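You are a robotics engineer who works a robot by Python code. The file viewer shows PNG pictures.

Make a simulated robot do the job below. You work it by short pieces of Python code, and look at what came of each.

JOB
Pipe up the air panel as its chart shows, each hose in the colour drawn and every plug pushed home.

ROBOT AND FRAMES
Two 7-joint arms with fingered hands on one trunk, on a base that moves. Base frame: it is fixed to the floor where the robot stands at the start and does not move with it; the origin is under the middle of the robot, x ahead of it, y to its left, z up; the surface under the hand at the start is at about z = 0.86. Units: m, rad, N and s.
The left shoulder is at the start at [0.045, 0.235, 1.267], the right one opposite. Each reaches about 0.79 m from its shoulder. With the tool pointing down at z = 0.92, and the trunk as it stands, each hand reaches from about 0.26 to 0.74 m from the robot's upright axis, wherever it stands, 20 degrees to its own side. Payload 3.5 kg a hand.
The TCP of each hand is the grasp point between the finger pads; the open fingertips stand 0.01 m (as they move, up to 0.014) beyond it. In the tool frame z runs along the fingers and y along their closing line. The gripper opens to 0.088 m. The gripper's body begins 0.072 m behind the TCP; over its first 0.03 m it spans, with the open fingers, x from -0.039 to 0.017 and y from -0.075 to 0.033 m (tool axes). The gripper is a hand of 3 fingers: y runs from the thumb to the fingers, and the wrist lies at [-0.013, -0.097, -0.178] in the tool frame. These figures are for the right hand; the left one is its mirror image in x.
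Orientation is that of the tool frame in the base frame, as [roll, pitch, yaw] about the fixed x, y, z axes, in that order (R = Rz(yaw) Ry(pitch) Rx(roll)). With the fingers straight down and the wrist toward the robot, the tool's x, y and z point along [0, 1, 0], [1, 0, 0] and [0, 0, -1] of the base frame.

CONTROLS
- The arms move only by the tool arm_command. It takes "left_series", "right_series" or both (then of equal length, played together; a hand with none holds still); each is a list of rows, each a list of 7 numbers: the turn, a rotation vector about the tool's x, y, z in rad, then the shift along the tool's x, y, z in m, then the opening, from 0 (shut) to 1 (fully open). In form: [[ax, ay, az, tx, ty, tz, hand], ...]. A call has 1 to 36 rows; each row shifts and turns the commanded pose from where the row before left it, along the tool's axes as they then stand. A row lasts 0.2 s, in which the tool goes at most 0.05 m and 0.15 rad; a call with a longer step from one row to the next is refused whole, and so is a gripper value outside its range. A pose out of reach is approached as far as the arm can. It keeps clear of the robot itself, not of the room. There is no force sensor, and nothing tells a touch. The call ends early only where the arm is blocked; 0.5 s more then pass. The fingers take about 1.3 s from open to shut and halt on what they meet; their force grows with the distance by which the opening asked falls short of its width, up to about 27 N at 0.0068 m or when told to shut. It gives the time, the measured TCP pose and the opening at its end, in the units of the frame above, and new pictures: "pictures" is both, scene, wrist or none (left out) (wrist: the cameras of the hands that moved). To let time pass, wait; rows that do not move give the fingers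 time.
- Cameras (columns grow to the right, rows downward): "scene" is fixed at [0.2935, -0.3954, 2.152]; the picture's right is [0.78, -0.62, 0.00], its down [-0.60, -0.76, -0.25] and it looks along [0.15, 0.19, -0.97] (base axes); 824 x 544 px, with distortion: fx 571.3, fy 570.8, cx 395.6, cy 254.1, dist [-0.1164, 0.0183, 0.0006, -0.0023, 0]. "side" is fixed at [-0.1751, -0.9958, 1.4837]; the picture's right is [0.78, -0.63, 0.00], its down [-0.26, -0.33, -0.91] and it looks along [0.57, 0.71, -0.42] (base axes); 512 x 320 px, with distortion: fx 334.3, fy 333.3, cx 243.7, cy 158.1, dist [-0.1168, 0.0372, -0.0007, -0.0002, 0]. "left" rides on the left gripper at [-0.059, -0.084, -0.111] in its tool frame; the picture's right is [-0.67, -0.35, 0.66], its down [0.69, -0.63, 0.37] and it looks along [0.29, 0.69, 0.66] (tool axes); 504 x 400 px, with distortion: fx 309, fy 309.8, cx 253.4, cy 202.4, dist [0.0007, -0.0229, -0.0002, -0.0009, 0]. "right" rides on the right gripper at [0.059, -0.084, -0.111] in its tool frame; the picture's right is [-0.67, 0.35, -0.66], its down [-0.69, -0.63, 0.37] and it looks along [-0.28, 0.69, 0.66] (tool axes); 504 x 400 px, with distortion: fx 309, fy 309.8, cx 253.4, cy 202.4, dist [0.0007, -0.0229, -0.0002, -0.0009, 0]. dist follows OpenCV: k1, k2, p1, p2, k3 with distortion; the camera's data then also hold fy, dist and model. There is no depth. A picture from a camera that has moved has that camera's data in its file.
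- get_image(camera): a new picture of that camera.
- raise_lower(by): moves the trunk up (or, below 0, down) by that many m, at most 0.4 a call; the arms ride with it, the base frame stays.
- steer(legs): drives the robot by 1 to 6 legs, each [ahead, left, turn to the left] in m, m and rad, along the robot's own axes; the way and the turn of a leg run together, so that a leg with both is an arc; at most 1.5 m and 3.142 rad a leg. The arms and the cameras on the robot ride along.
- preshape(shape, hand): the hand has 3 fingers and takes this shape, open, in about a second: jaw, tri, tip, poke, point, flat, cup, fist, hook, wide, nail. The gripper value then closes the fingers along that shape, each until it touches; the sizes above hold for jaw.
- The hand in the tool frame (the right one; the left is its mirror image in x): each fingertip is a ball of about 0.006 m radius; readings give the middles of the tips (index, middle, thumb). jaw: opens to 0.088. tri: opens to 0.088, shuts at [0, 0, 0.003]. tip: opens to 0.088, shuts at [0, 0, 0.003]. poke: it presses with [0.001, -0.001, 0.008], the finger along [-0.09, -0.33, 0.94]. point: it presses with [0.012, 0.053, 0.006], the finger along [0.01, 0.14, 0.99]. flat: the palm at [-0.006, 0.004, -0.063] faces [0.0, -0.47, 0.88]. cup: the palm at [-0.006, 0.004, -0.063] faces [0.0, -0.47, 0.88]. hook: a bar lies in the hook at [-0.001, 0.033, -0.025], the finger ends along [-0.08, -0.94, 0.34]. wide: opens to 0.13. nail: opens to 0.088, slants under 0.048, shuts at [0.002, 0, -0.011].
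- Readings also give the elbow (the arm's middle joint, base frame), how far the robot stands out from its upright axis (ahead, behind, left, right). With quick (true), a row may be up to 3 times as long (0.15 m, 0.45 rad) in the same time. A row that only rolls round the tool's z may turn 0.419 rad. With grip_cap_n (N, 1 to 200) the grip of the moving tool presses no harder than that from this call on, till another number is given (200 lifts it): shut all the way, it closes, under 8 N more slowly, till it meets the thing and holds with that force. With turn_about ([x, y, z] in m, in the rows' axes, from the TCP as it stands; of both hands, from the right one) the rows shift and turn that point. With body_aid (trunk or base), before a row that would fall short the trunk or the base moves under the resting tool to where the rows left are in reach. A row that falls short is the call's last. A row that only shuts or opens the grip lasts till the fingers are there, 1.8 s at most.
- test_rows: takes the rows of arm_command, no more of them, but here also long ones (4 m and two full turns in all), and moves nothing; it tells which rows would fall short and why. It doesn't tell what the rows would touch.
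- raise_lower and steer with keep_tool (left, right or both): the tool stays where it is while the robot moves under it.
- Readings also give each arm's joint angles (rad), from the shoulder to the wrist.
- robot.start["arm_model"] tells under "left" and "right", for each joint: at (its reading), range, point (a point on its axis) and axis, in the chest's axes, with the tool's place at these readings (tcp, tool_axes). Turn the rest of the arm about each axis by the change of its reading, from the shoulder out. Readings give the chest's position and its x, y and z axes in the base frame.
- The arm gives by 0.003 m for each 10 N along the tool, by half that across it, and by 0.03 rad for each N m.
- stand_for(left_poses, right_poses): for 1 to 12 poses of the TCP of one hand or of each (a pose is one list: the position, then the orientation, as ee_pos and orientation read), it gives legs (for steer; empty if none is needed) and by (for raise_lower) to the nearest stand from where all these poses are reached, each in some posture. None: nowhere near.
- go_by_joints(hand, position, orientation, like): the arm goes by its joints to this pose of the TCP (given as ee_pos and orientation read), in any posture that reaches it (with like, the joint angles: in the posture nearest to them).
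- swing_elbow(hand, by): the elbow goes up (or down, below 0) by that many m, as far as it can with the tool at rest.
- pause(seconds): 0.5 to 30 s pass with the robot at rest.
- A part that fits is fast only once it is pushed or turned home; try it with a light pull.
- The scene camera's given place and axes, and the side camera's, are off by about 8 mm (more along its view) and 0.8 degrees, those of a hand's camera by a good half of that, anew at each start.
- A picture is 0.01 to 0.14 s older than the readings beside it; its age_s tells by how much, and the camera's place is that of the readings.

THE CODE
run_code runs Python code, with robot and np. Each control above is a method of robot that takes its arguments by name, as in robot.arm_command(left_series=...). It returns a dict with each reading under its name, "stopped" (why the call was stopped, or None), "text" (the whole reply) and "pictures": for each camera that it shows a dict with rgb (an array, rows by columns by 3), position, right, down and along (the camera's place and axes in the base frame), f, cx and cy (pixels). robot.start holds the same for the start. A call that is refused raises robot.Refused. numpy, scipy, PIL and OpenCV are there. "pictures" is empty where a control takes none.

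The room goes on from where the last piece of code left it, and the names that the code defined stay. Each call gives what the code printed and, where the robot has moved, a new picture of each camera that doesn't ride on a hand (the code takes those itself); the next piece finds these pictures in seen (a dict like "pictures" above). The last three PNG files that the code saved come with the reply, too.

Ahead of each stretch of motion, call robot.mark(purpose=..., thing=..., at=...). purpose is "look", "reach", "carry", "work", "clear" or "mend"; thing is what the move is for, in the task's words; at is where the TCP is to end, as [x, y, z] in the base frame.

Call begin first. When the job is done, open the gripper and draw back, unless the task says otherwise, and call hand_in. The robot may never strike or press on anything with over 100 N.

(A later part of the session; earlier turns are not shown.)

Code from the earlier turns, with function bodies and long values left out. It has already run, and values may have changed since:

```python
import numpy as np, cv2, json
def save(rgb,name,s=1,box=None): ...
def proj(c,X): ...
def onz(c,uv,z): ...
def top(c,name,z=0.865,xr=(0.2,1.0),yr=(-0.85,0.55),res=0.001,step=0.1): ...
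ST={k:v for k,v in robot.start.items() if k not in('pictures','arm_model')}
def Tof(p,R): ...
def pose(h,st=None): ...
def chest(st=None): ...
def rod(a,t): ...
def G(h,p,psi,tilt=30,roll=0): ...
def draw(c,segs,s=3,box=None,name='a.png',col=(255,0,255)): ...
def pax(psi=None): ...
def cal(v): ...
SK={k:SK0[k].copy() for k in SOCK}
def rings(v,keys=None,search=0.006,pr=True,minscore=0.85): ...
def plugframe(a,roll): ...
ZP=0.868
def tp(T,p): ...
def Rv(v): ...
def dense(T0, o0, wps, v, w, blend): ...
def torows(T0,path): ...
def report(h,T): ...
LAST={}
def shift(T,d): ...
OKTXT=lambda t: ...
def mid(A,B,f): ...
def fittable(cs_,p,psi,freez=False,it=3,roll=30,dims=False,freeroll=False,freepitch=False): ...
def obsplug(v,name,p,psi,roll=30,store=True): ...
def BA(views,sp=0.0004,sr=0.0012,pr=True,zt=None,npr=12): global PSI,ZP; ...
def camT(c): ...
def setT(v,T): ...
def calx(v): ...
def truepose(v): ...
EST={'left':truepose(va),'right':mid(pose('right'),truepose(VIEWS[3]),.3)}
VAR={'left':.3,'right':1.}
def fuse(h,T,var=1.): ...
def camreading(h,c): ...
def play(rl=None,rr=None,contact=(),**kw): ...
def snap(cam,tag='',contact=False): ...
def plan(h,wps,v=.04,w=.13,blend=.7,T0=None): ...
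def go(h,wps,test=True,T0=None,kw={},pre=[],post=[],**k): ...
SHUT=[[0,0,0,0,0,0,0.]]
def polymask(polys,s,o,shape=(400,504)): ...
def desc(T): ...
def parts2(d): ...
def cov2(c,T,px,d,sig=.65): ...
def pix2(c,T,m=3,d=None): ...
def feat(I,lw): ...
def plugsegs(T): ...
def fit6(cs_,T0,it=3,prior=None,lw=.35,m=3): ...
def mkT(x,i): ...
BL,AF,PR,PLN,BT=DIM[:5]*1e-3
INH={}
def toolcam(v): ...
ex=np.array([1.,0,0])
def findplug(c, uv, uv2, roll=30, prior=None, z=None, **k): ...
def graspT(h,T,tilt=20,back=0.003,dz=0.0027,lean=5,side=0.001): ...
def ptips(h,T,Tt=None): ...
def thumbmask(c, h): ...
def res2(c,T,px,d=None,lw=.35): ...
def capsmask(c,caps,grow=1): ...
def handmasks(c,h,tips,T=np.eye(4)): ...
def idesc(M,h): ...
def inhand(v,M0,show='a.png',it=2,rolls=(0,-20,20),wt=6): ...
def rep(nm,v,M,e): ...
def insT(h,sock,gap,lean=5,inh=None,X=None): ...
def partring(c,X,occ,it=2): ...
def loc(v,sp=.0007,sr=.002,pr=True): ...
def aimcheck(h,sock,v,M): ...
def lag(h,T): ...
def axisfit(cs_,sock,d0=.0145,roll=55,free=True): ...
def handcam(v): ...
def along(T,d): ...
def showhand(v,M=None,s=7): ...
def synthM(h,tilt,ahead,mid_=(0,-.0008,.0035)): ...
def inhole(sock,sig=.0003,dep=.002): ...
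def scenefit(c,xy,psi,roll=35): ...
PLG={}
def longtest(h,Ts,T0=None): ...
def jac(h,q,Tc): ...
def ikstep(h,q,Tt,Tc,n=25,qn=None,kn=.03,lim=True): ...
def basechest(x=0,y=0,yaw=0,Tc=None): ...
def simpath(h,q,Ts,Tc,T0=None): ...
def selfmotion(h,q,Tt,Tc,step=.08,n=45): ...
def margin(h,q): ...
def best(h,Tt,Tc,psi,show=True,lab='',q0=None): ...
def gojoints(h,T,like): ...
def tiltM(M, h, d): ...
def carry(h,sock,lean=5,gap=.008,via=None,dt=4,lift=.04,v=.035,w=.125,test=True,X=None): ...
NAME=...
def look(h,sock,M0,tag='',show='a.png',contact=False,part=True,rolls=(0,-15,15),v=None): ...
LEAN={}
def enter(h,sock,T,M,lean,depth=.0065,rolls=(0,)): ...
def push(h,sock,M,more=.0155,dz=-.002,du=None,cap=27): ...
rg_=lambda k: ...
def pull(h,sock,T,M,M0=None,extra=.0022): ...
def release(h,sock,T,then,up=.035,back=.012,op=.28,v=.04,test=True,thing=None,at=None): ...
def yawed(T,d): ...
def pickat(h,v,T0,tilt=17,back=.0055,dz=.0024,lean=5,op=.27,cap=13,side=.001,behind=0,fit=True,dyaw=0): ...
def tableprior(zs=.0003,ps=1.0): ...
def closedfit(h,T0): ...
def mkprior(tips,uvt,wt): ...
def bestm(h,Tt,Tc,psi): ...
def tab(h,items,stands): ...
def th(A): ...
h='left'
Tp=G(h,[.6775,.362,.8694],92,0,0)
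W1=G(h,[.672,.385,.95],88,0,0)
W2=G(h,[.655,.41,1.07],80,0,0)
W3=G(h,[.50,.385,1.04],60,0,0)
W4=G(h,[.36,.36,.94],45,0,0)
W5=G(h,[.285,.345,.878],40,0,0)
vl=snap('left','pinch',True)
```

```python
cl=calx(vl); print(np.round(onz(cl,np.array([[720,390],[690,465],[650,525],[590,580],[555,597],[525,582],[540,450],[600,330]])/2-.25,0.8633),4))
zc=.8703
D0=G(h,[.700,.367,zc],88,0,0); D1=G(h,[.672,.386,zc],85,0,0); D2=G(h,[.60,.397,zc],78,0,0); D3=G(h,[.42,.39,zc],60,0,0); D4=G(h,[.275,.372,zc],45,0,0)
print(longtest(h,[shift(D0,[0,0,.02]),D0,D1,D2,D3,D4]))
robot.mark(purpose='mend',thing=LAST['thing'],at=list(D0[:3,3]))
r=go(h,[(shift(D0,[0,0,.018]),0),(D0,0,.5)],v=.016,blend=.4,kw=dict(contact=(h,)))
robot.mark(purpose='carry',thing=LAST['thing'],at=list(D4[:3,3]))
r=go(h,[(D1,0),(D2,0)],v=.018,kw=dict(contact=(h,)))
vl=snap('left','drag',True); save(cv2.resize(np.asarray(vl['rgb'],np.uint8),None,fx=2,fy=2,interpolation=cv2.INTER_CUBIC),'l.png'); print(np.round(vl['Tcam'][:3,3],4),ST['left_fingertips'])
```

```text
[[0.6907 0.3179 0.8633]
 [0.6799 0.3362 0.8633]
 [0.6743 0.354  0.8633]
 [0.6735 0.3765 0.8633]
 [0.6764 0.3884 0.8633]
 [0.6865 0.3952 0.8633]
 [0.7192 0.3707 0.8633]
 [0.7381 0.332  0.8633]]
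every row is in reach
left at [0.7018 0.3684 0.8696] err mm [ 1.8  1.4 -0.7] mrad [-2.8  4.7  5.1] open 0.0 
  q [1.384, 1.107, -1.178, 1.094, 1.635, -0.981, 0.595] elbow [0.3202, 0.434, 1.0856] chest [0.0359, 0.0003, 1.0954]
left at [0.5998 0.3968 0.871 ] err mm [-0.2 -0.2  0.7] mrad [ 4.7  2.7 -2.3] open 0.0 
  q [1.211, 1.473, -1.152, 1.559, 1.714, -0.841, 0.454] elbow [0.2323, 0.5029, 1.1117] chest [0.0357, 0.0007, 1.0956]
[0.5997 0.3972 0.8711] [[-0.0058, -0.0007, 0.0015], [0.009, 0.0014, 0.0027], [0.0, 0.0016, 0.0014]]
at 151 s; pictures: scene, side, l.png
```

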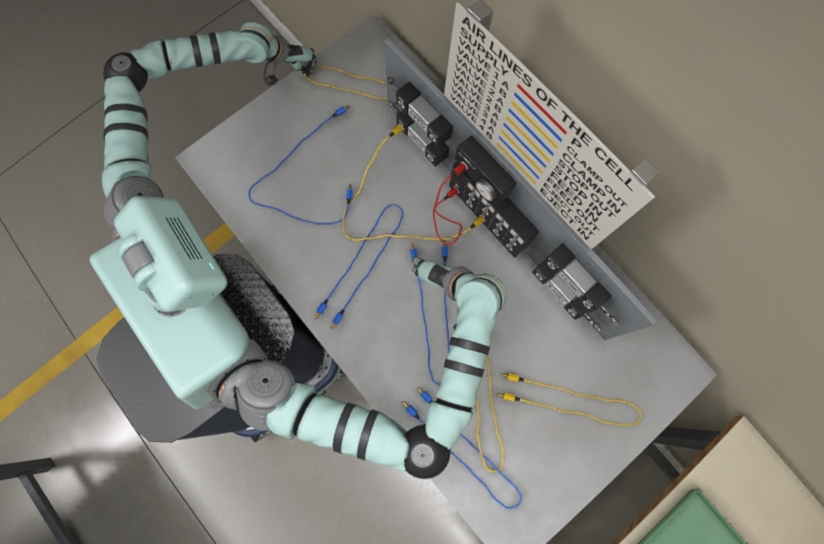

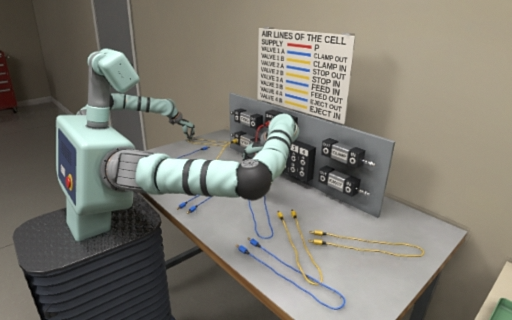

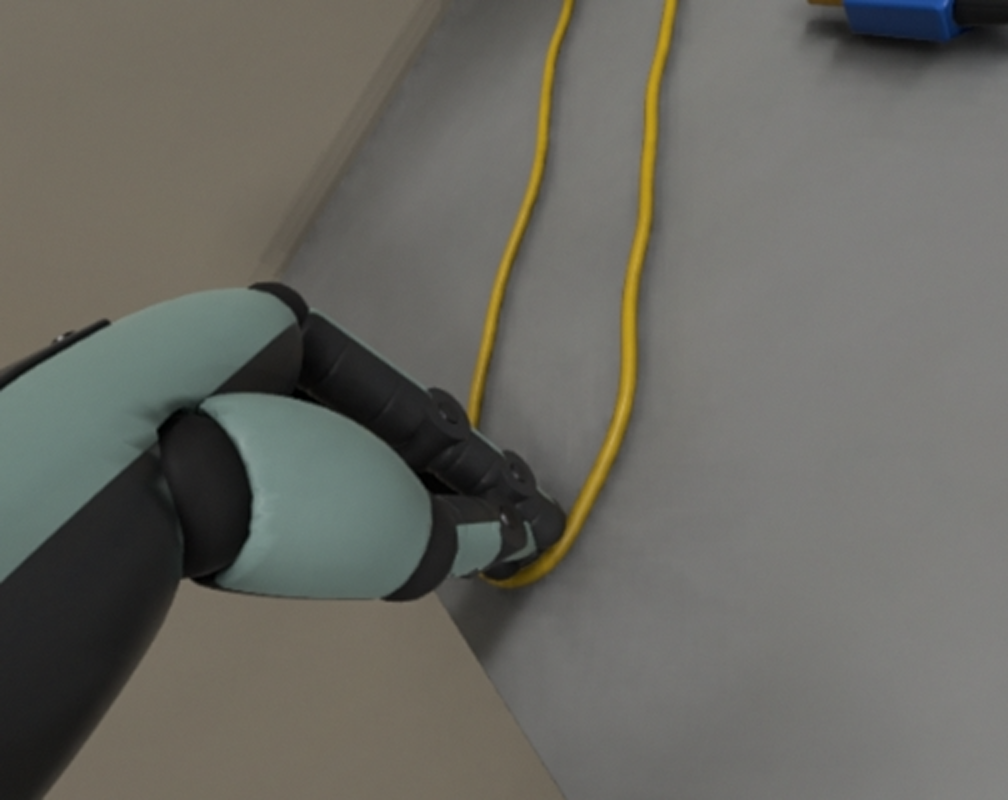

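```python
r=go(h,[(G(h,[.51,.396,zc-.0003],69,0,0),0),(shift(D3,[0,0,-.0003]),0)],v=.02,kw=dict(contact=(h,)))
vl=snap('left','drag',True); save(vl['rgb'],'l.png'); print(np.round(vl['Tcam'][:3,3],4),ST['left_fingertips'])
s=snap('scene'); top(cal(s),'top.png',ZP,(0.2,0.85),(-0.2,0.45),0.0007,0.05)
```

```text
left at [0.4204 0.391  0.8704] err mm [0.4 1.  0.4] mrad [-3.8  1.5  2.8] open 0.0 
  q [0.925, 2.011, -1.169, 2.142, 2.016, -0.435, -0.161] elbow [0.1053, 0.5206, 1.1959] chest [0.035, 0.0001, 1.0957]
[0.4199 0.3907 0.8698] [[-0.0058, -0.0007, 0.0015], [0.009, 0.0014, 0.0027], [0.0, 0.0016, 0.0014]]
at 156 s; pictures: scene, side, l.png, top.png
```

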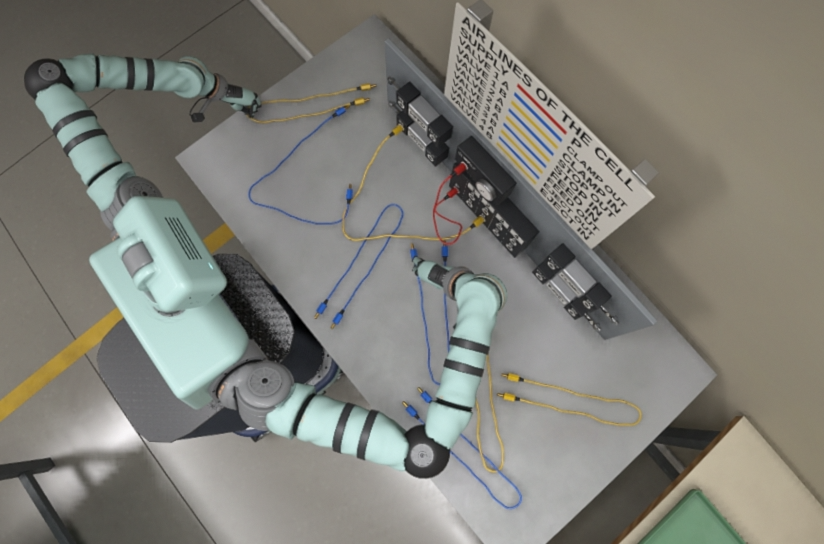

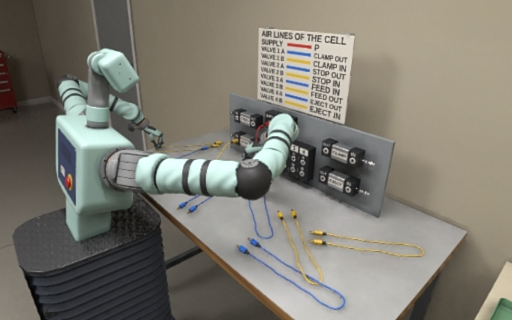

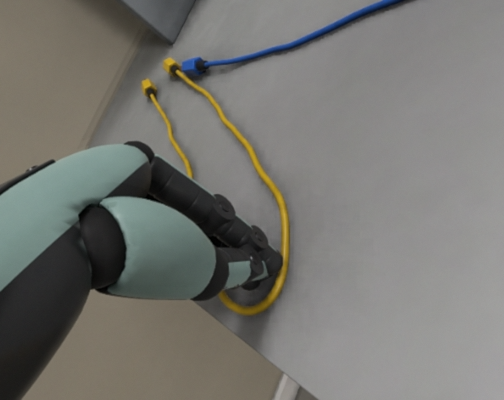

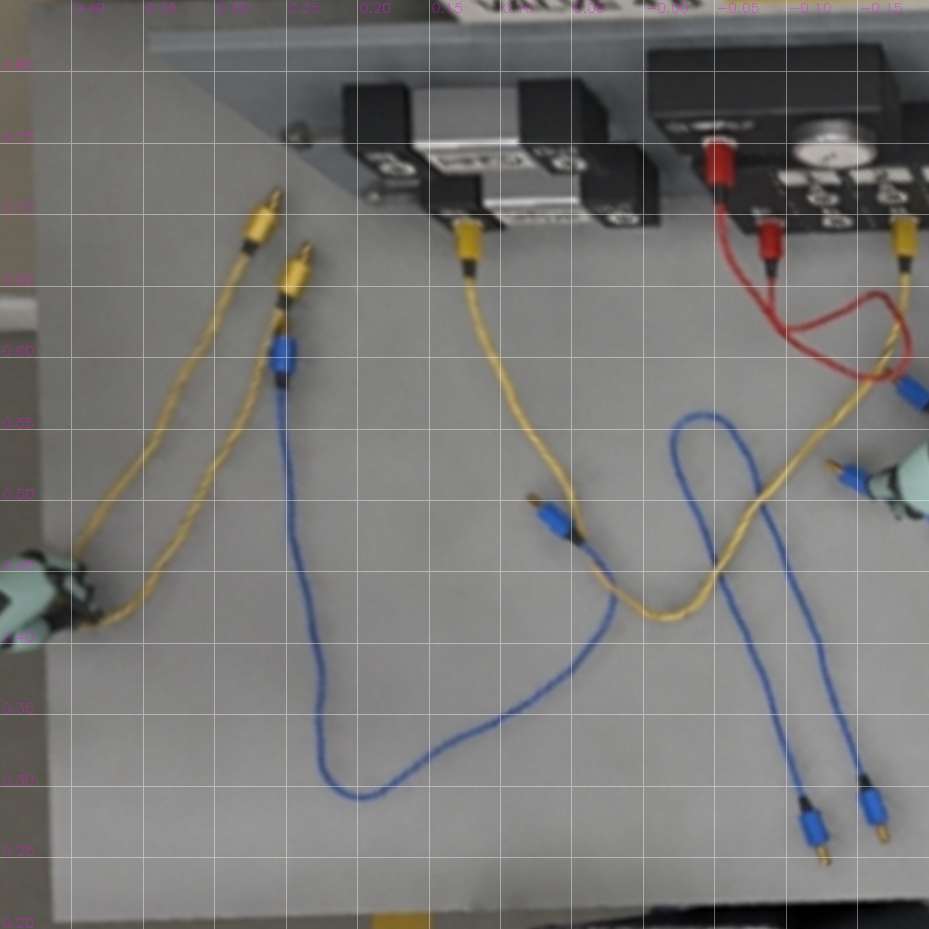

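```python
D4=G(h,[.278,.378,zc-.0003],45,0,0)
r=go(h,[(D4,0)],v=.02,kw=dict(contact=(h,)))
vl=snap('left','drag',True); save(vl['rgb'],'l.png'); print(np.round(vl['Tcam'][:3,3],4),ST['left_fingertips'])
s=snap('scene'); top(cal(s),'top.png',ZP,(0.2,0.85),(-0.2,0.45),0.0007,0.05)
```

```text
left at [0.2775 0.3795 0.8704] err mm [-0.5  1.5  0.4] mrad [-2.4  3.2 -0.4] open 0.0 
  q [1.222, 2.388, -1.717, 2.435, 2.546, -0.468, -1.1] elbow [0.0018, 0.4888, 1.2351] chest [0.0345, 0.0, 1.0958]
[0.2776 0.3788 0.8714] [[-0.0058, -0.0007, 0.0015], [0.009, 0.0014, 0.0027], [0.0, 0.0016, 0.0014]]
at 161 s; pictures: scene, side, l.png, top.png
```

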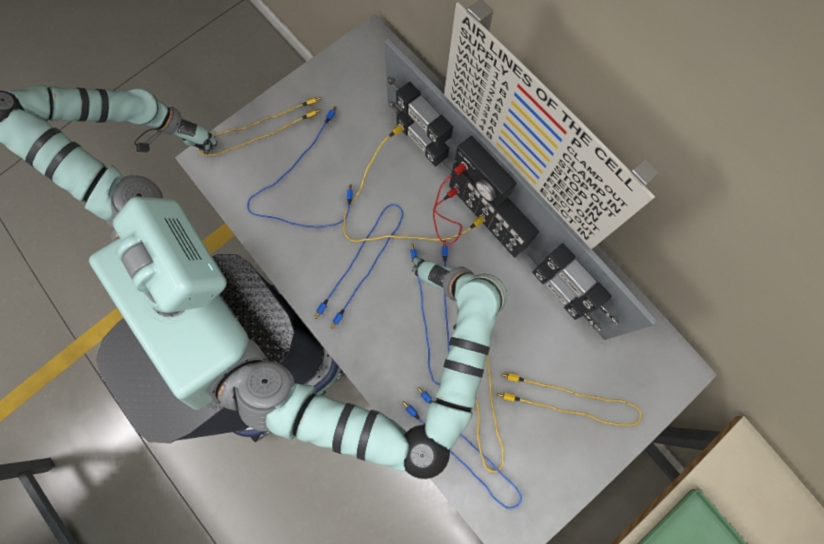

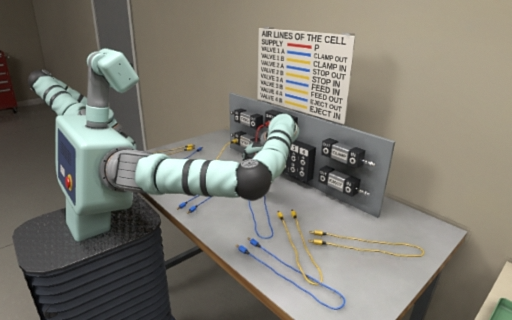

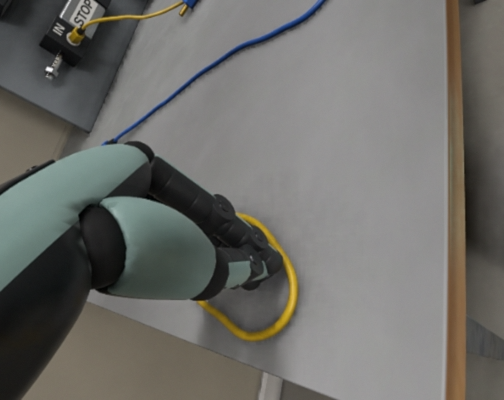

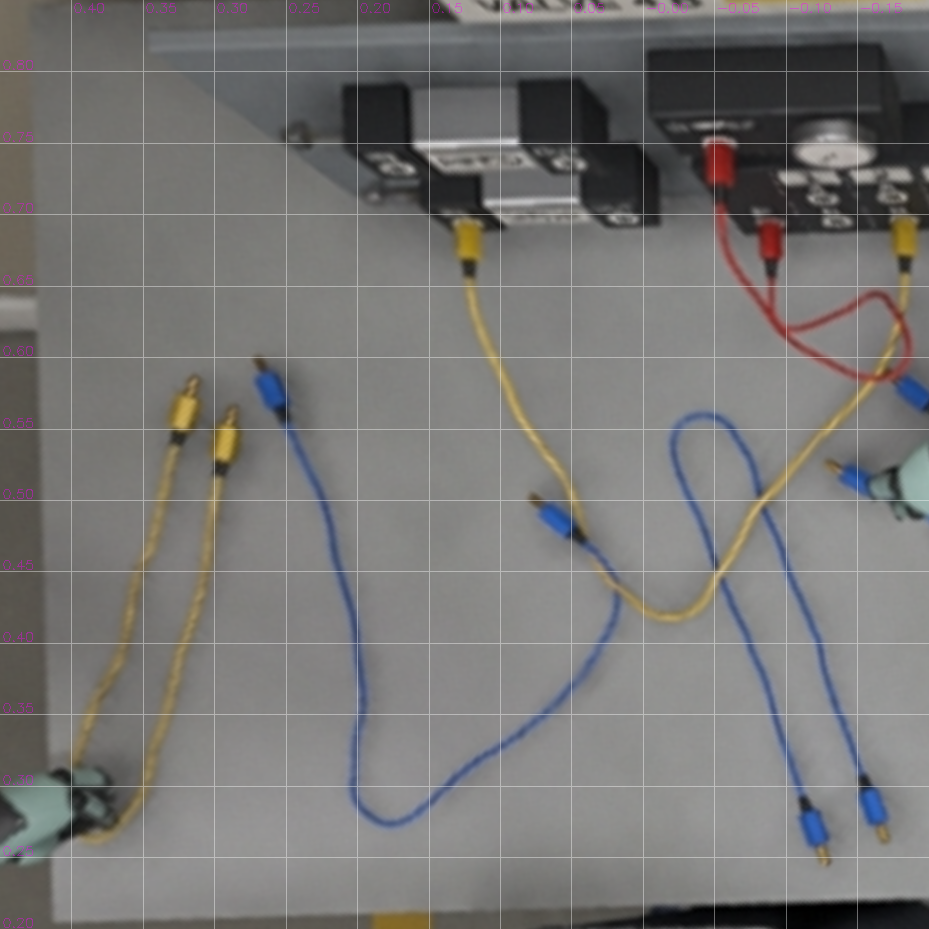

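```python
cs=cal(s)
for k,(xy,psi) in dict(bL1=((.577,.261),26),yB1=((.563,.321),-17),yB2=((.542,.292),-12),bL2=((.4856,.0605),47)).items():
    Tq,e=scenefit(cs,xy,psi); PLG[k]=Tq; print(k,desc(Tq),round(e,2))
def hoverT(h,k,up=.04,tilt=17): return shift(graspT(h,PLG[k],tilt,.0045,.0024,5),[0,0,up])
LAST['thing']='blue hose plug'
Hv=hoverT(h,'bL1'); A=shift(EST[h],[0.004,-.003,.04]); B=mid(A,Hv,.55); B[2,3]=.945
robot.mark(purpose='reach',thing=LAST['thing'],at=list(graspT(h,PLG['bL1'],17,.0045,.0024,5)[:3,3]))
r=go(h,[(A,0,.6),(B,.24),(Hv,.24)],v=.04)
vl=snap(h,'bL1'); rings(vl,pr=False,minscore=.9); print(vl['rings'].keys())
if vl['rings']: loc(vl)
c=calx(vl); c['occ'],_=handmasks(toolcam(vl),h,vl['tips'])
T,e,sd=fit6([c],PLG['bL1'],prior=tableprior(),m=6); print(desc(T),e); draw(c,plugsegs(T),2,None,'h.png')
```

```text
bL1 c [0.5761 0.2594 0.8685] yaw 23.6 pitch 0.0 roll 35.0 tip [0.6012 0.2703 0.8685] 0.4
yB1 c [0.5606 0.3211 0.8685] yaw -16.2 pitch 0.0 roll 35.0 tip [0.5868 0.3134 0.8685] 0.41
yB2 c [0.5394 0.2924 0.8685] yaw -11.5 pitch 0.0 roll 35.0 tip [0.5662 0.287  0.8685] 0.44
bL2 c [0.4859 0.0591 0.8685] yaw 48.9 pitch 0.0 roll 35.0 tip [0.5039 0.0797 0.8685] 0.67
left at [0.5725 0.2569 0.9099] err mm [ 0.11  0.22 -1.03] mrad [0.8 4.3 5.1] open 0.0215 
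  q [1.258, 1.426, -1.087, 1.794, 1.981, -0.792, -0.466] elbow [0.2478, 0.4955, 1.1107] chest [0.0353, -0.0001, 1.0959]
dict_keys(['SO'])
loc left ['SO'] tcp shift mm [-0.15 -0.24  0.25] rot [-0.6 -0.3 -0.6] max px 0.01
c [0.5757 0.2599 0.8686] yaw 24.4 pitch 0.3 roll 26.6 tip [0.6006 0.2712 0.8687] 0.551064698677479
at 164 s; pictures: scene, side, h.png
```

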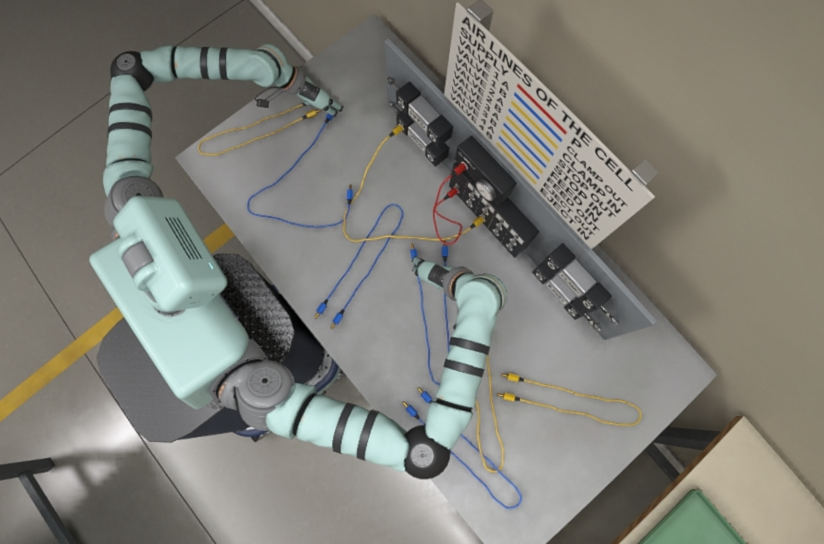

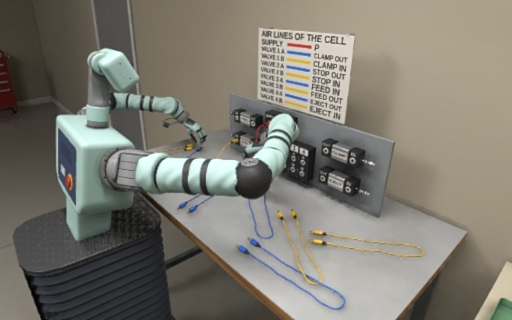

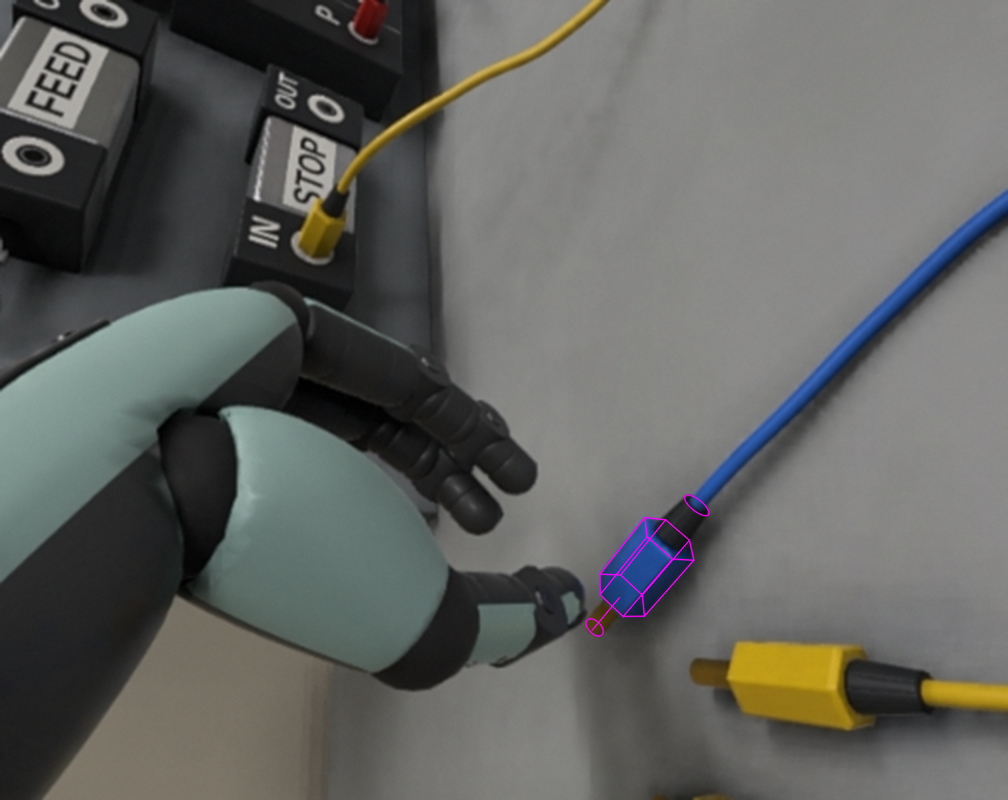

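```python
def see(h,T0,m=6,show='h.png',tag='hover'):
    v=snap(h,tag); rings(v,pr=False,minscore=.9)
    if v['rings']: loc(v); EST[h]=truepose(v); VAR[h]=.2
    c=calx(v); c['occ'],_=handmasks(toolcam(v),h,v['tips']); best_=None
    for ro in(0,20,40):
        T,e,sd=fit6([c],T0@Tof([0,0,0],rod(ex,np.radians(ro))),prior=tableprior(),m=m); cost=np.sum(np.sqrt(1+res2(c,T,pix2(c,T0,6))**2))
        if best_ is None or cost<best_[0]: best_=(cost,T,e)
    _,T,e=best_; print('plug',desc(T),'e %.2f'%e,'moved %.1f mm'%(np.linalg.norm(T[:3,3]-T0[:3,3])*1e3))
    if show: draw(c,plugsegs(T),2,None,show)
    return v,T,e
def grab(h,T,tilt=17,back=.0048,dz=.0024,lean=5,op=.25,cap=13,side=.001,dyaw=0):
    Tg=graspT(h,yawed(T,dyaw),tilt,back,dz,lean,side); robot.mark(purpose='reach',thing=LAST['thing'],at=list(Tg[:3,3]))
    r=go(h,[(shift(Tg,[0,0,.018]),op),(Tg,op,.5)],v=.016,blend=.4); assert not r['stopped']
    play(**{'rl' if h=='left' else 'rr':SHUT},contact=(h,),grip_cap_n=cap)
    return closedfit(h,T)
v1,M=grab(h,T,op=.24)
```

```text
left at [0.5703 0.2573 0.8717] err mm [-1.49  0.25  0.77] mrad [ 3.3 -1.1 -2.5] open 0.0215 
  q [1.189, 1.396, -1.107, 1.792, 1.881, -0.705, -0.476] elbow [0.2478, 0.4968, 1.097] chest [0.0351, 0.0, 1.0959]
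closed c(mm) [4.2 0.5 4.7] tilt 16.7 yaw -3.6 tip(mm) [30.3 -1.2 12.6] e 0.82 tips [[-9.6, -8.8, -1.8], [3.6, -8.9, 3.5], [-2.9, 12.3, -0.5]] c [0.5765 0.2589 0.8685] yaw 27.9 pitch 0.1 roll 28.7 
[[-0.0047, 0.0122, 0.0029], [0.0092, 0.0113, 0.0029], [-0.0001, -0.0106, 0.0016]]
at 167 s; pictures: scene, side, a.png
```

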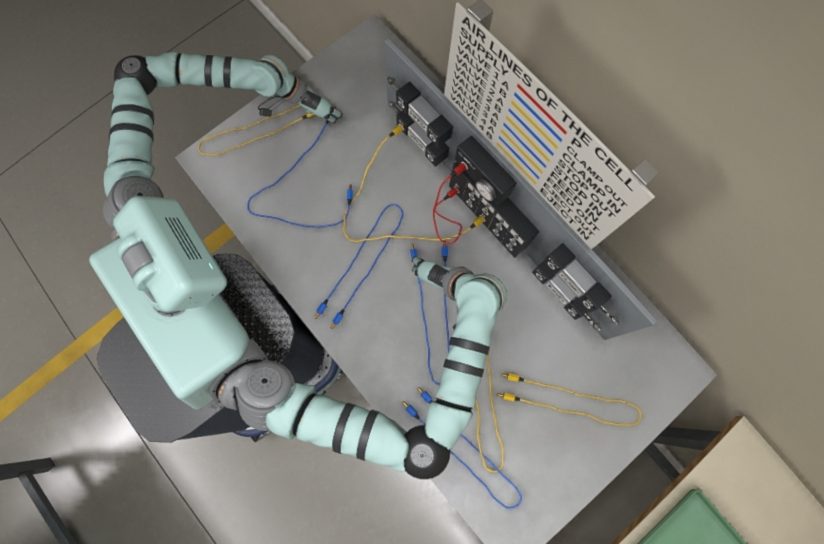

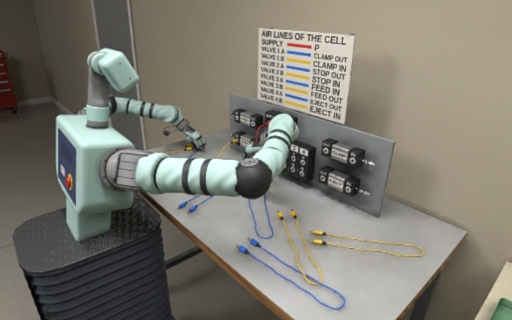

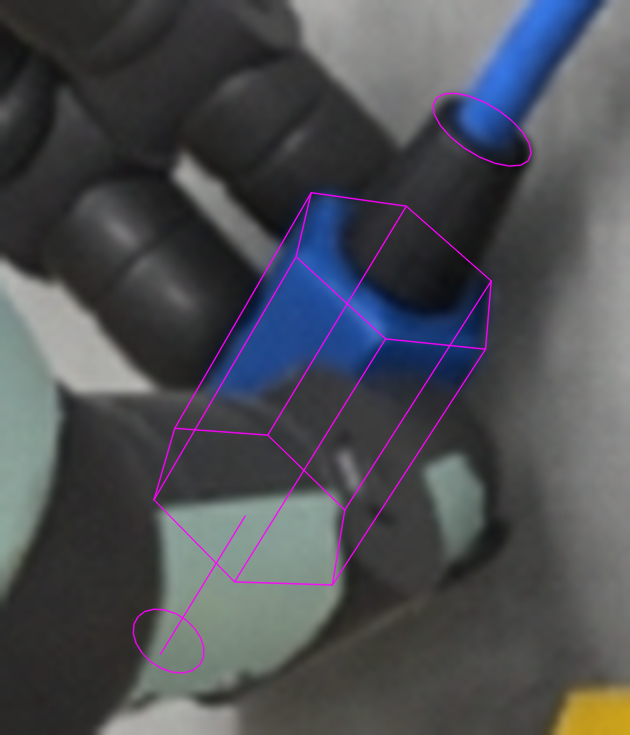

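```python
Mx=carry(h,'SO',lean=5,via=[(.35,[.56,.17,.965]),(.7,[.57,.04,.97])],dt=5,lift=.035)
v,T,M=look(h,'SO',Mx); save(v['rgb'],'l.png')
```

```text
left at [ 0.6332 -0.0095  0.9455] err mm [-0.33 -0.15  1.36] mrad [-1.5 -1.6 -4.1] open 0.0104 
  q [1.581, 0.695, -1.094, 1.318, 1.977, -1.031, -0.588] elbow [0.3888, 0.3157, 1.0811] chest [0.0373, -0.0002, 1.0937]
own ring off by [ 0.   -0.12 -0.31] frac 0.43 rms 0.059
loc left ['3A', '4A', 'SO'] tcp shift mm [0.54 0.26 0.21] rot [ 0.8 -0.4  0.2] max px 0.09
in hand c(mm) [5.8 0.1 6.4] tilt 10.8 yaw -5.5 tip(mm) [32.5 -2.5 11.5] e 1.07 tips [[-12.0, -8.5, 0.6], [1.6, -9.1, 4.7], [-4.4, 12.4, 1.0]] c [ 0.6405 -0.0102  0.9421] yaw 4.4 pitch 10.7 roll 20.1 
SO: tip depth -6.7 right -1.7 up 6.4 mm | axis right -2.8 up 10.7 deg
at 171 s; pictures: scene, side, a.png, l.png
```

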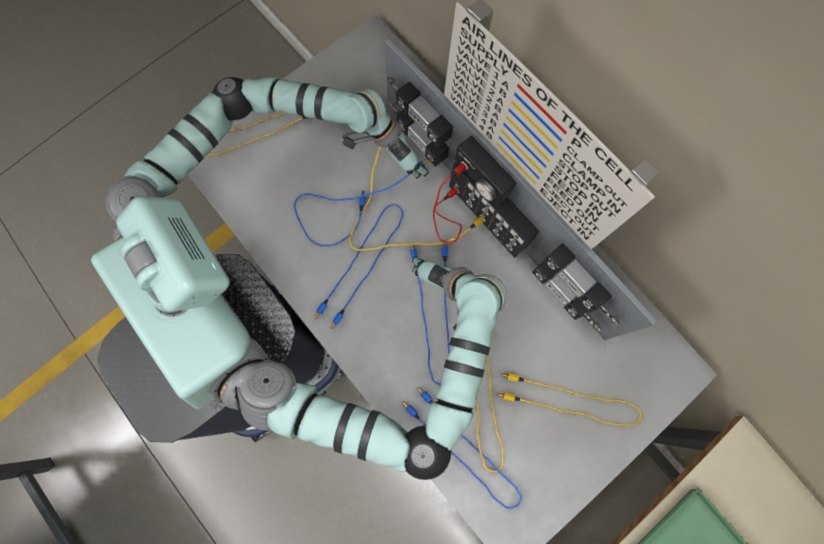

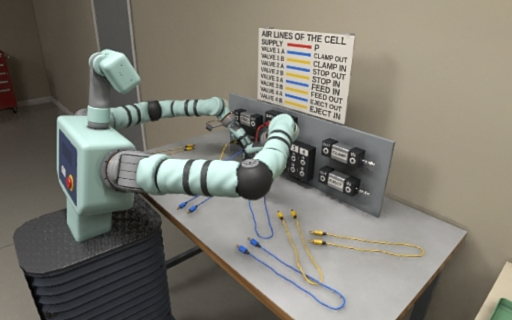

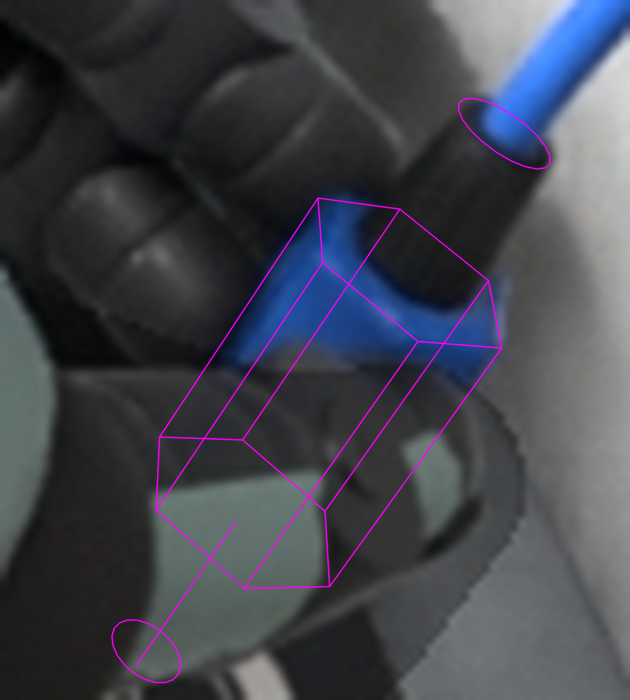

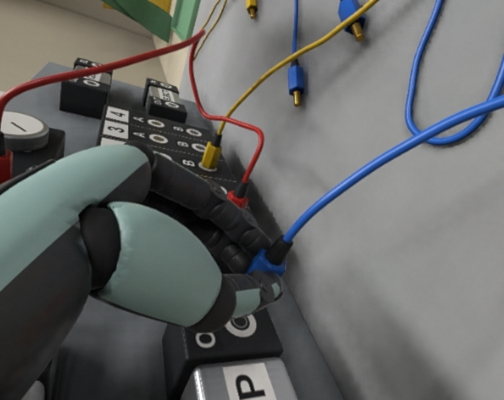

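```python
def enter2(h,sock,T,M,lean,want=21,depth=.006,rolls=(0,)):
    INH[h]=M; EST[h]=T; VAR[h]=.1; LEAN[h]=lean
    t0=np.degrees(np.arcsin(M[2,0])); d=max(0,want-t0); M2=tiltM(M,h,d)
    robot.mark(purpose='work',thing=LAST['thing']+' into '+NAME[sock],at=list(insT(h,sock,-.015,lean,M2)[:3,3]))
    wps=[(insT(h,sock,.002,lean),0,1.5),(insT(h,sock,-depth+(.001 if d>0 else 0),lean),0)]+([(insT(h,sock,-depth-.001,lean,M2),0,1.5)] if d>0 else [])
    rows,_=plan(h,wps,v=.003,w=.04,blend=.3)
    t=robot.test_rows(**{h+'_series':plan(h,[(insT(h,sock,-.023,lean,M2),0)])[0]})['text']; assert OKTXT(t),t
    play(**{'rl' if h=='left' else 'rr':rows},contact=(h,))
    v,T,M=look(h,sock,M2,contact=True,rolls=rolls); lag(h,T); return v,T,M
print(idesc(M,h),idesc(tiltM(M,h,10),h))
v,T,M=enter2(h,'SO',T,M,5,21)
```

```text
c(mm) [5.8 0.1 6.4] tilt 10.8 yaw -5.5 tip(mm) [32.5 -2.5 11.5] c(mm) [5.2 0.1 7.4] tilt 20.8 yaw -5.5 tip(mm) [30.6 -2.5 17.1]
loc left ['3A', '4A'] tcp shift mm [-0.27 -0.24  0.14] rot [ 1.  -0.1 -0.3] max px 0.03
in hand c(mm) [ 3.9 -0.9  7.5] tilt 17.6 yaw -9.1 tip(mm) [29.6 -5.2 15.6] e 1.09 tips [[-11.0, -8.9, 0.9], [2.0, -10.1, 6.5], [-2.5, 11.5, 2.1]] c [ 0.6528 -0.0096  0.9407] yaw 5.5 pitch 3.0 roll 23.8 
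SO: tip depth 5.2 right -1.9 up 1.3 mm | axis right -3.8 up 3.0 deg
hand vs command: depth -0.5 right 0.9 up 0.5 mm [-0.3  0.8 -0.5]
at 173 s; pictures: scene, side, a.png
```

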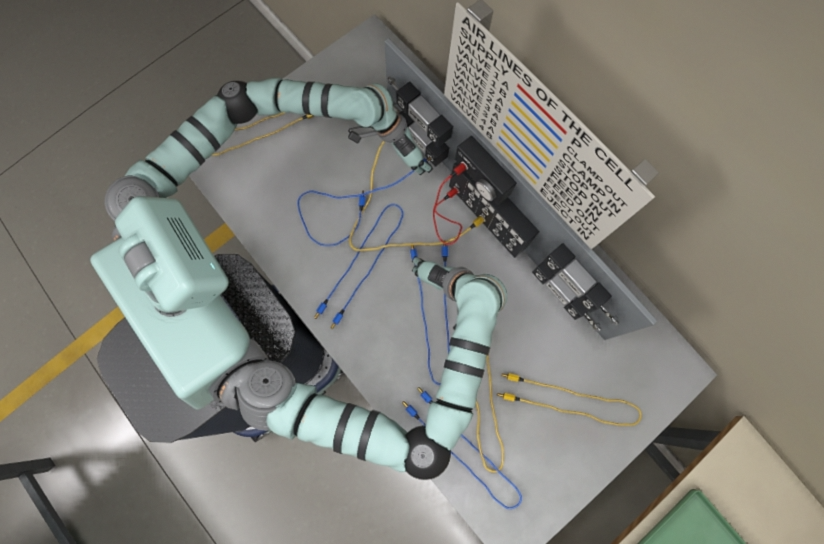

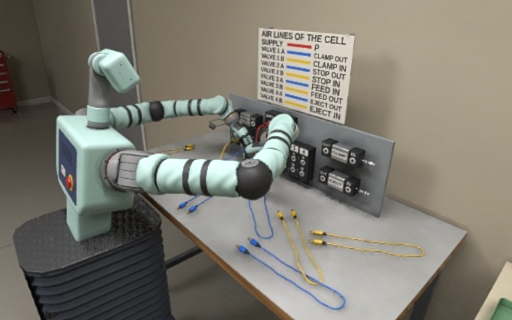

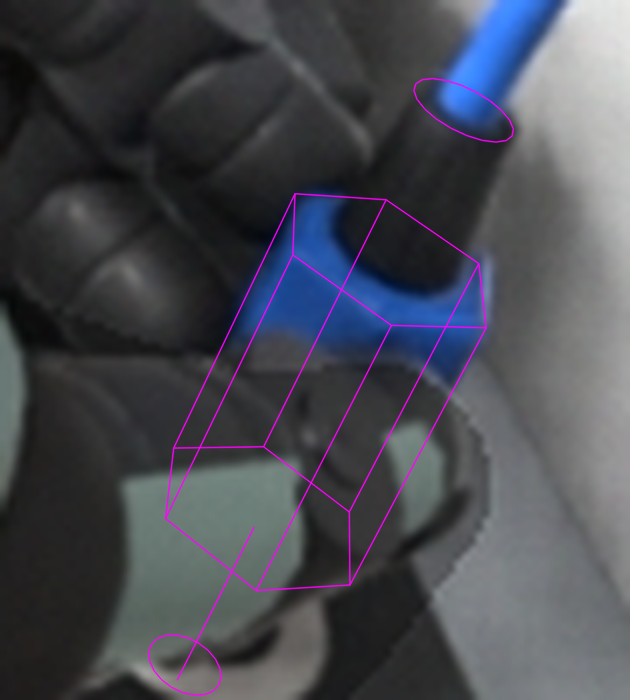

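```python
def depth(h,sock,v):
    cc=calx(v); cc['occ'],cc['nolum']=handmasks(toolcam(v),h,v.get('tipsread',v['tips'])); d,Tp,e=axisfit([cc],sock,roll=0); print('%s depth on axis %.1f (e %.2f)'%(sock,d,e))
    u=proj(cc,Tp[:3,3])[0].astype(int); cc['rgb']=np.clip(cc['rgb']*min(2.5,150/np.percentile(cc['rgb'][200:340,180:330],70)),0,255)
    draw(cc,plugsegs(Tp),6,(u[0]-45,u[1]-55,u[0]+45,u[1]+45),'a.png'); return d
M0=M.copy()
v,T,M=push(h,'SO',M,more=.0155,dz=-.002); d=depth(h,'SO',v)
```

```text
loc left ['1B', '2A', '3A'] tcp shift mm [ 0.33  0.86 -0.08] rot [-0.1 -0.4  0.4] max px 0.01
in hand c(mm) [-0.3 -1.5  5.7] tilt 15.6 yaw -9.9 tip(mm) [25.6 -6.2 12.9] e 1.27 tips [[-6.8, -10.2, 0.8], [6.4, -11.6, 6.1], [2.1, 10.1, 1.7]] c [ 0.6576 -0.0085  0.942 ] yaw 6.2 pitch 4.8 roll 29.7 
SO: tip depth 10.6 right -4.3 up 3.2 mm | axis right -4.6 up 4.8 deg
hand vs command: depth -6.1 right 0.8 up 3.4 mm [-3.4  1.9 -4.8]
[[-0.0059, 0.0114, 0.0032], [0.0108, 0.0075, 0.0036], [-0.002, -0.0075, 0.0011]] TCP to face 18.4
SO depth on axis 10.2 (e 1.34)
at 175 s; pictures: scene, side, a.png
```

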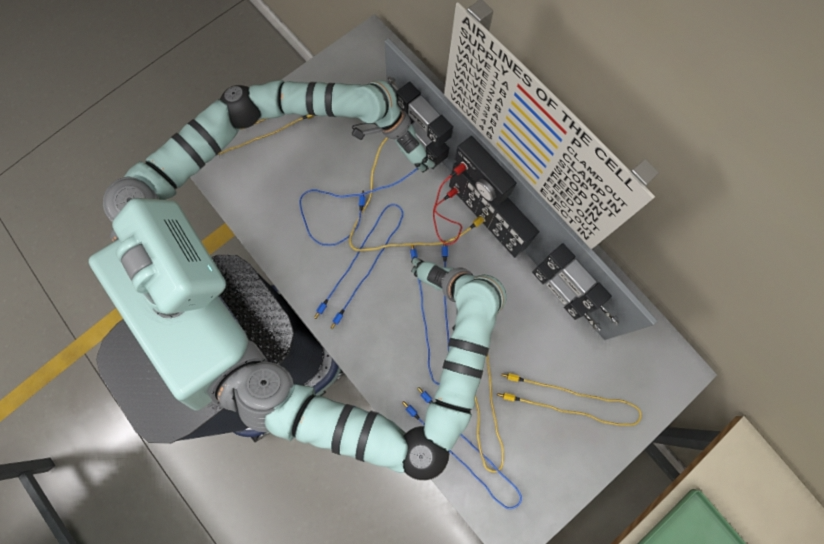

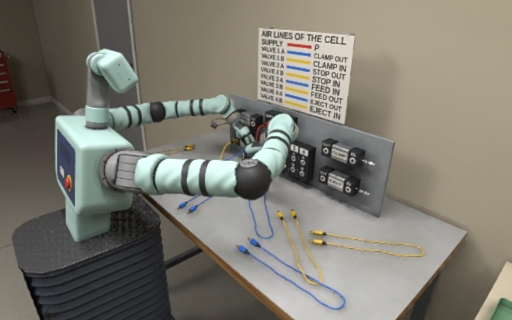

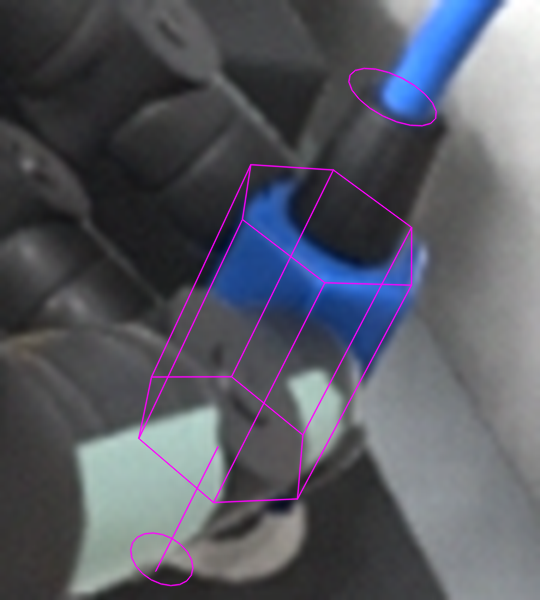

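```python
def holefit(h,sock,v,d0=.012,show=True):
    n,u,w=pax(); cc=calx(v); cc['occ'],cc['nolum']=handmasks(toolcam(v),h,v.get('tipsread',v['tips'])); b=None
    T0=Tof(SK[sock]+n*(d0-BL/2-PLN),plugframe(n,0.)); px=pix2(cc,T0,7)
    for ro in(0,20,40):
        Tq,e,sd=fit6([cc],Tof(T0[:3,3],plugframe(n,np.radians(ro))),prior=inhole(sock,dep=.005)); cost=np.sum(np.sqrt(1+res2(cc,Tq,px)**2))
        if b is None or cost<b[0]: b=(cost,Tq,e,sd)
    _,Tq,e,sd=b; d=tp(Tq,[BL/2+PLN,0,0])-SK[sock]; a=Tq[:3,0]; cdev=Tq[:3,3]-SK[sock]
    print('%s in bore: depth %.1f axis right %.1f up %.1f deg | centre right %.1f up %.1f mm | e %.2f'%(sock,d@n*1e3,np.degrees(a@u),np.degrees(a@w),cdev@u*1e3,cdev@w*1e3,e))
    if show:
        uu=proj(cc,Tq[:3,3])[0].astype(int); cc['rgb']=np.clip(cc['rgb']*min(2.5,150/np.percentile(cc['rgb'][200:340,180:330],70)),0,255)
        draw(cc,plugsegs(Tq),6,(uu[0]-45,uu[1]-55,uu[0]+45,uu[1]+45),'a.png')
    return Tq,d@n
Tq,d=holefit(h,'SO',v,.0105); Mq=np.linalg.inv(T)@Tq; print(idesc(Mq,h)); print([np.round(tp(np.linalg.inv(Mq),p)*1e3,1) for p in v['tipsread']]); 
print([ (np.round((tp(T,p)-Tq[:3,3])@np.array(pax()).T*1e3,1)) for p in v['tipsread']])
```

```text
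SO in bore: depth 12.4 axis right -3.9 up 4.1 deg | centre right 1.1 up -1.8 mm | e 0.67
c(mm) [0.5 1.2 9.1] tilt 16.4 yaw -9.3 tip(mm) [26.4 -3.2 16.8]
[array([-9.4, -8.8,  3.8]), array([ 7.2, -7.6,  8.1]), array([-3.2,  9.3,  7.1])]
[array([-9.1,  9. ,  4.1]), array([7. , 6.2, 9.4]), array([-4.3, -9.7,  5.7])]
at 175 s; pictures: a.png
```

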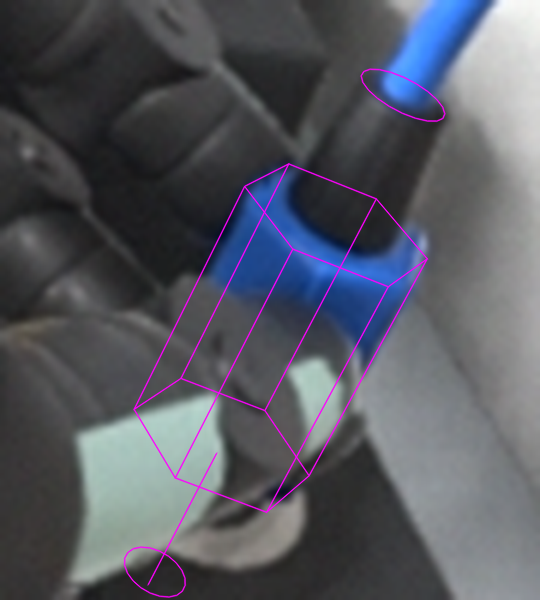

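```python
def regrip(h,sock,T,d,tilt=22,ahead=.0048,op=.22,lean=5,zmid=.003,cap=27):
    n,u,w=pax(); k={'rl' if h=='left' else 'rr':None}; key=list(k)[0]
    Ms=synthM(h,tilt,ahead,(0,-.001,zmid)); Tg=insT(h,sock,-d,lean,Ms)
    robot.mark(purpose='mend',thing=LAST['thing']+' in '+NAME[sock],at=list(Tg[:3,3]))
    rows,_=plan(h,[(shift(T,-n*.0015),0)],v=.005,w=.04); play(**{key:rows+[[0,0,0,0,0,0,op]]},contact=(h,))
    rows,_=plan(h,[(Tg,op)],v=.005,w=.05); play(**{key:rows},contact=(h,))
    v=snap(h,'regrip',True); v['tipsread']=v['tips']; rings(v,pr=False); Tn=loc(v,.001,.003); lag(h,Tn)
    return v,Tn,Tg,Ms
v,Tn,Tg,Ms=regrip(h,'SO',T,.012)
Tq,d=holefit(h,'SO',v,.012); Mq=np.linalg.inv(Tn)@Tq; print(idesc(Mq,h),'|',idesc(Ms,h))
```

```text
loc left ['1A', '1B', '2A', '3A', '4A', '4B'] tcp shift mm [-0.55 -0.13  0.2 ] rot [ 0.5 -0.7 -1.3] max px 0.05
hand vs command: depth -0.7 right 0.0 up -0.2 mm [-1.9  6.8  0.3]
SO in bore: depth 11.1 axis right 0.3 up 1.8 deg | centre right -0.0 up -0.8 mm | e 0.63
c(mm) [ 4.1 -1.1  5.2] tilt 19.8 yaw 0.5 tip(mm) [29.8 -0.9 14.5] | c(mm) [ 4.5 -1.   4.8] tilt 22.0 yaw 0.0 tip(mm) [29.8 -1.  15. ]
at 178 s; pictures: scene, side, a.png
```

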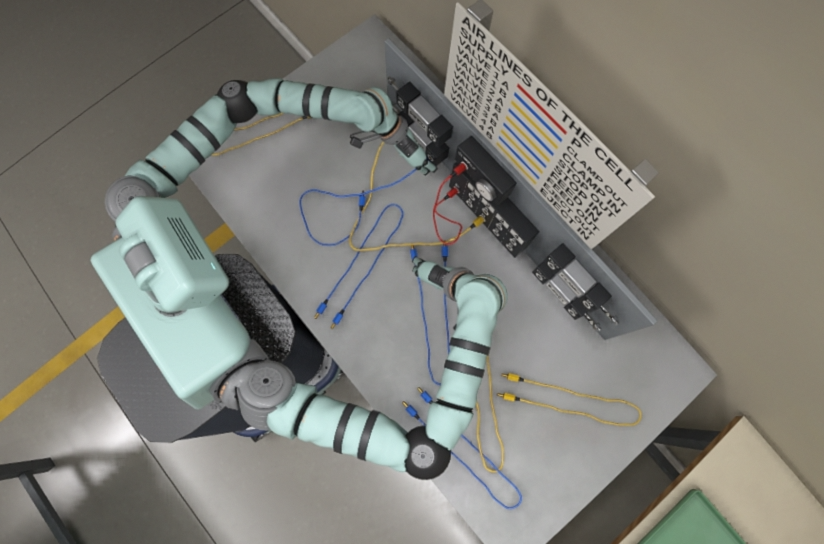

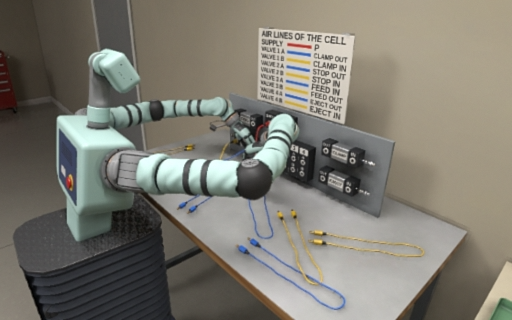

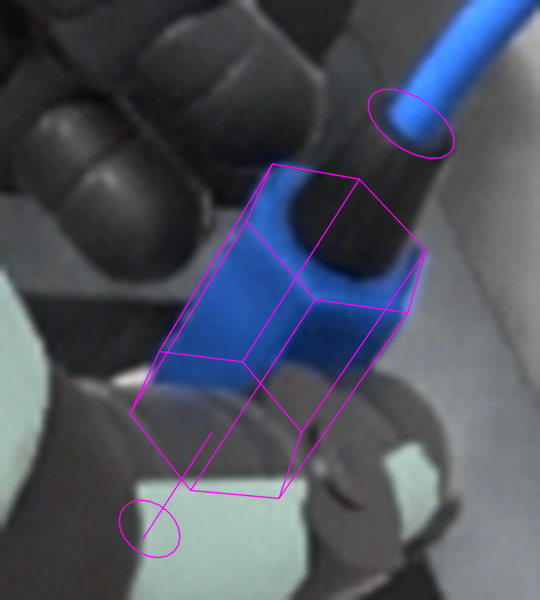

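```python
robot.mark(purpose='work',thing=LAST['thing']+' into '+NAME['SO'],at=list(insT(h,'SO',-.015,5,Ms)[:3,3]))
play(rl=SHUT,contact=(h,),grip_cap_n=27); M0=Mq.copy()
v,T,M=push(h,'SO',Mq,more=.012,dz=-.001,du=0); Tq,d=holefit(h,'SO',v,.014); M=np.linalg.inv(T)@Tq; print(idesc(M,h))
```

```text
loc left ['1A', '1B', '2A', '3A', '4A', '4B'] tcp shift mm [-0.84  0.46  0.49] rot [ 0.5 -0.3 -0.9] max px 0.11
in hand c(mm) [-7.5 -3.  -1.4] tilt 50.7 yaw 25.5 tip(mm) [ 8.1  8.8 17.7] e 1.35 tips [[10.9, -9.0, 0.9], [18.0, -1.8, 10.9], [4.1, 12.1, -0.3]] c [ 0.652  -0.0085  0.9433] yaw -29.2 pitch -23.5 roll 8.0 
SO: tip depth -1.8 right 10.9 up -8.1 mm | axis right 27.0 up -22.9 deg
hand vs command: depth -6.6 right 0.2 up 2.7 mm [-3.1  7.9 -3.2]
[[-0.0049, 0.0098, 0.003], [0.009, 0.0093, 0.002], [-0.005, -0.0111, 0.0019]] TCP to face 15.9
SO in bore: depth 11.8 axis right -4.7 up 0.7 deg | centre right 1.5 up -0.3 mm | e 0.72
c(mm) [-1.4  0.2  4.7] tilt 20.4 yaw -4.8 tip(mm) [24.1 -2.1 14.2]
at 181 s; pictures: scene, side, a.png
```

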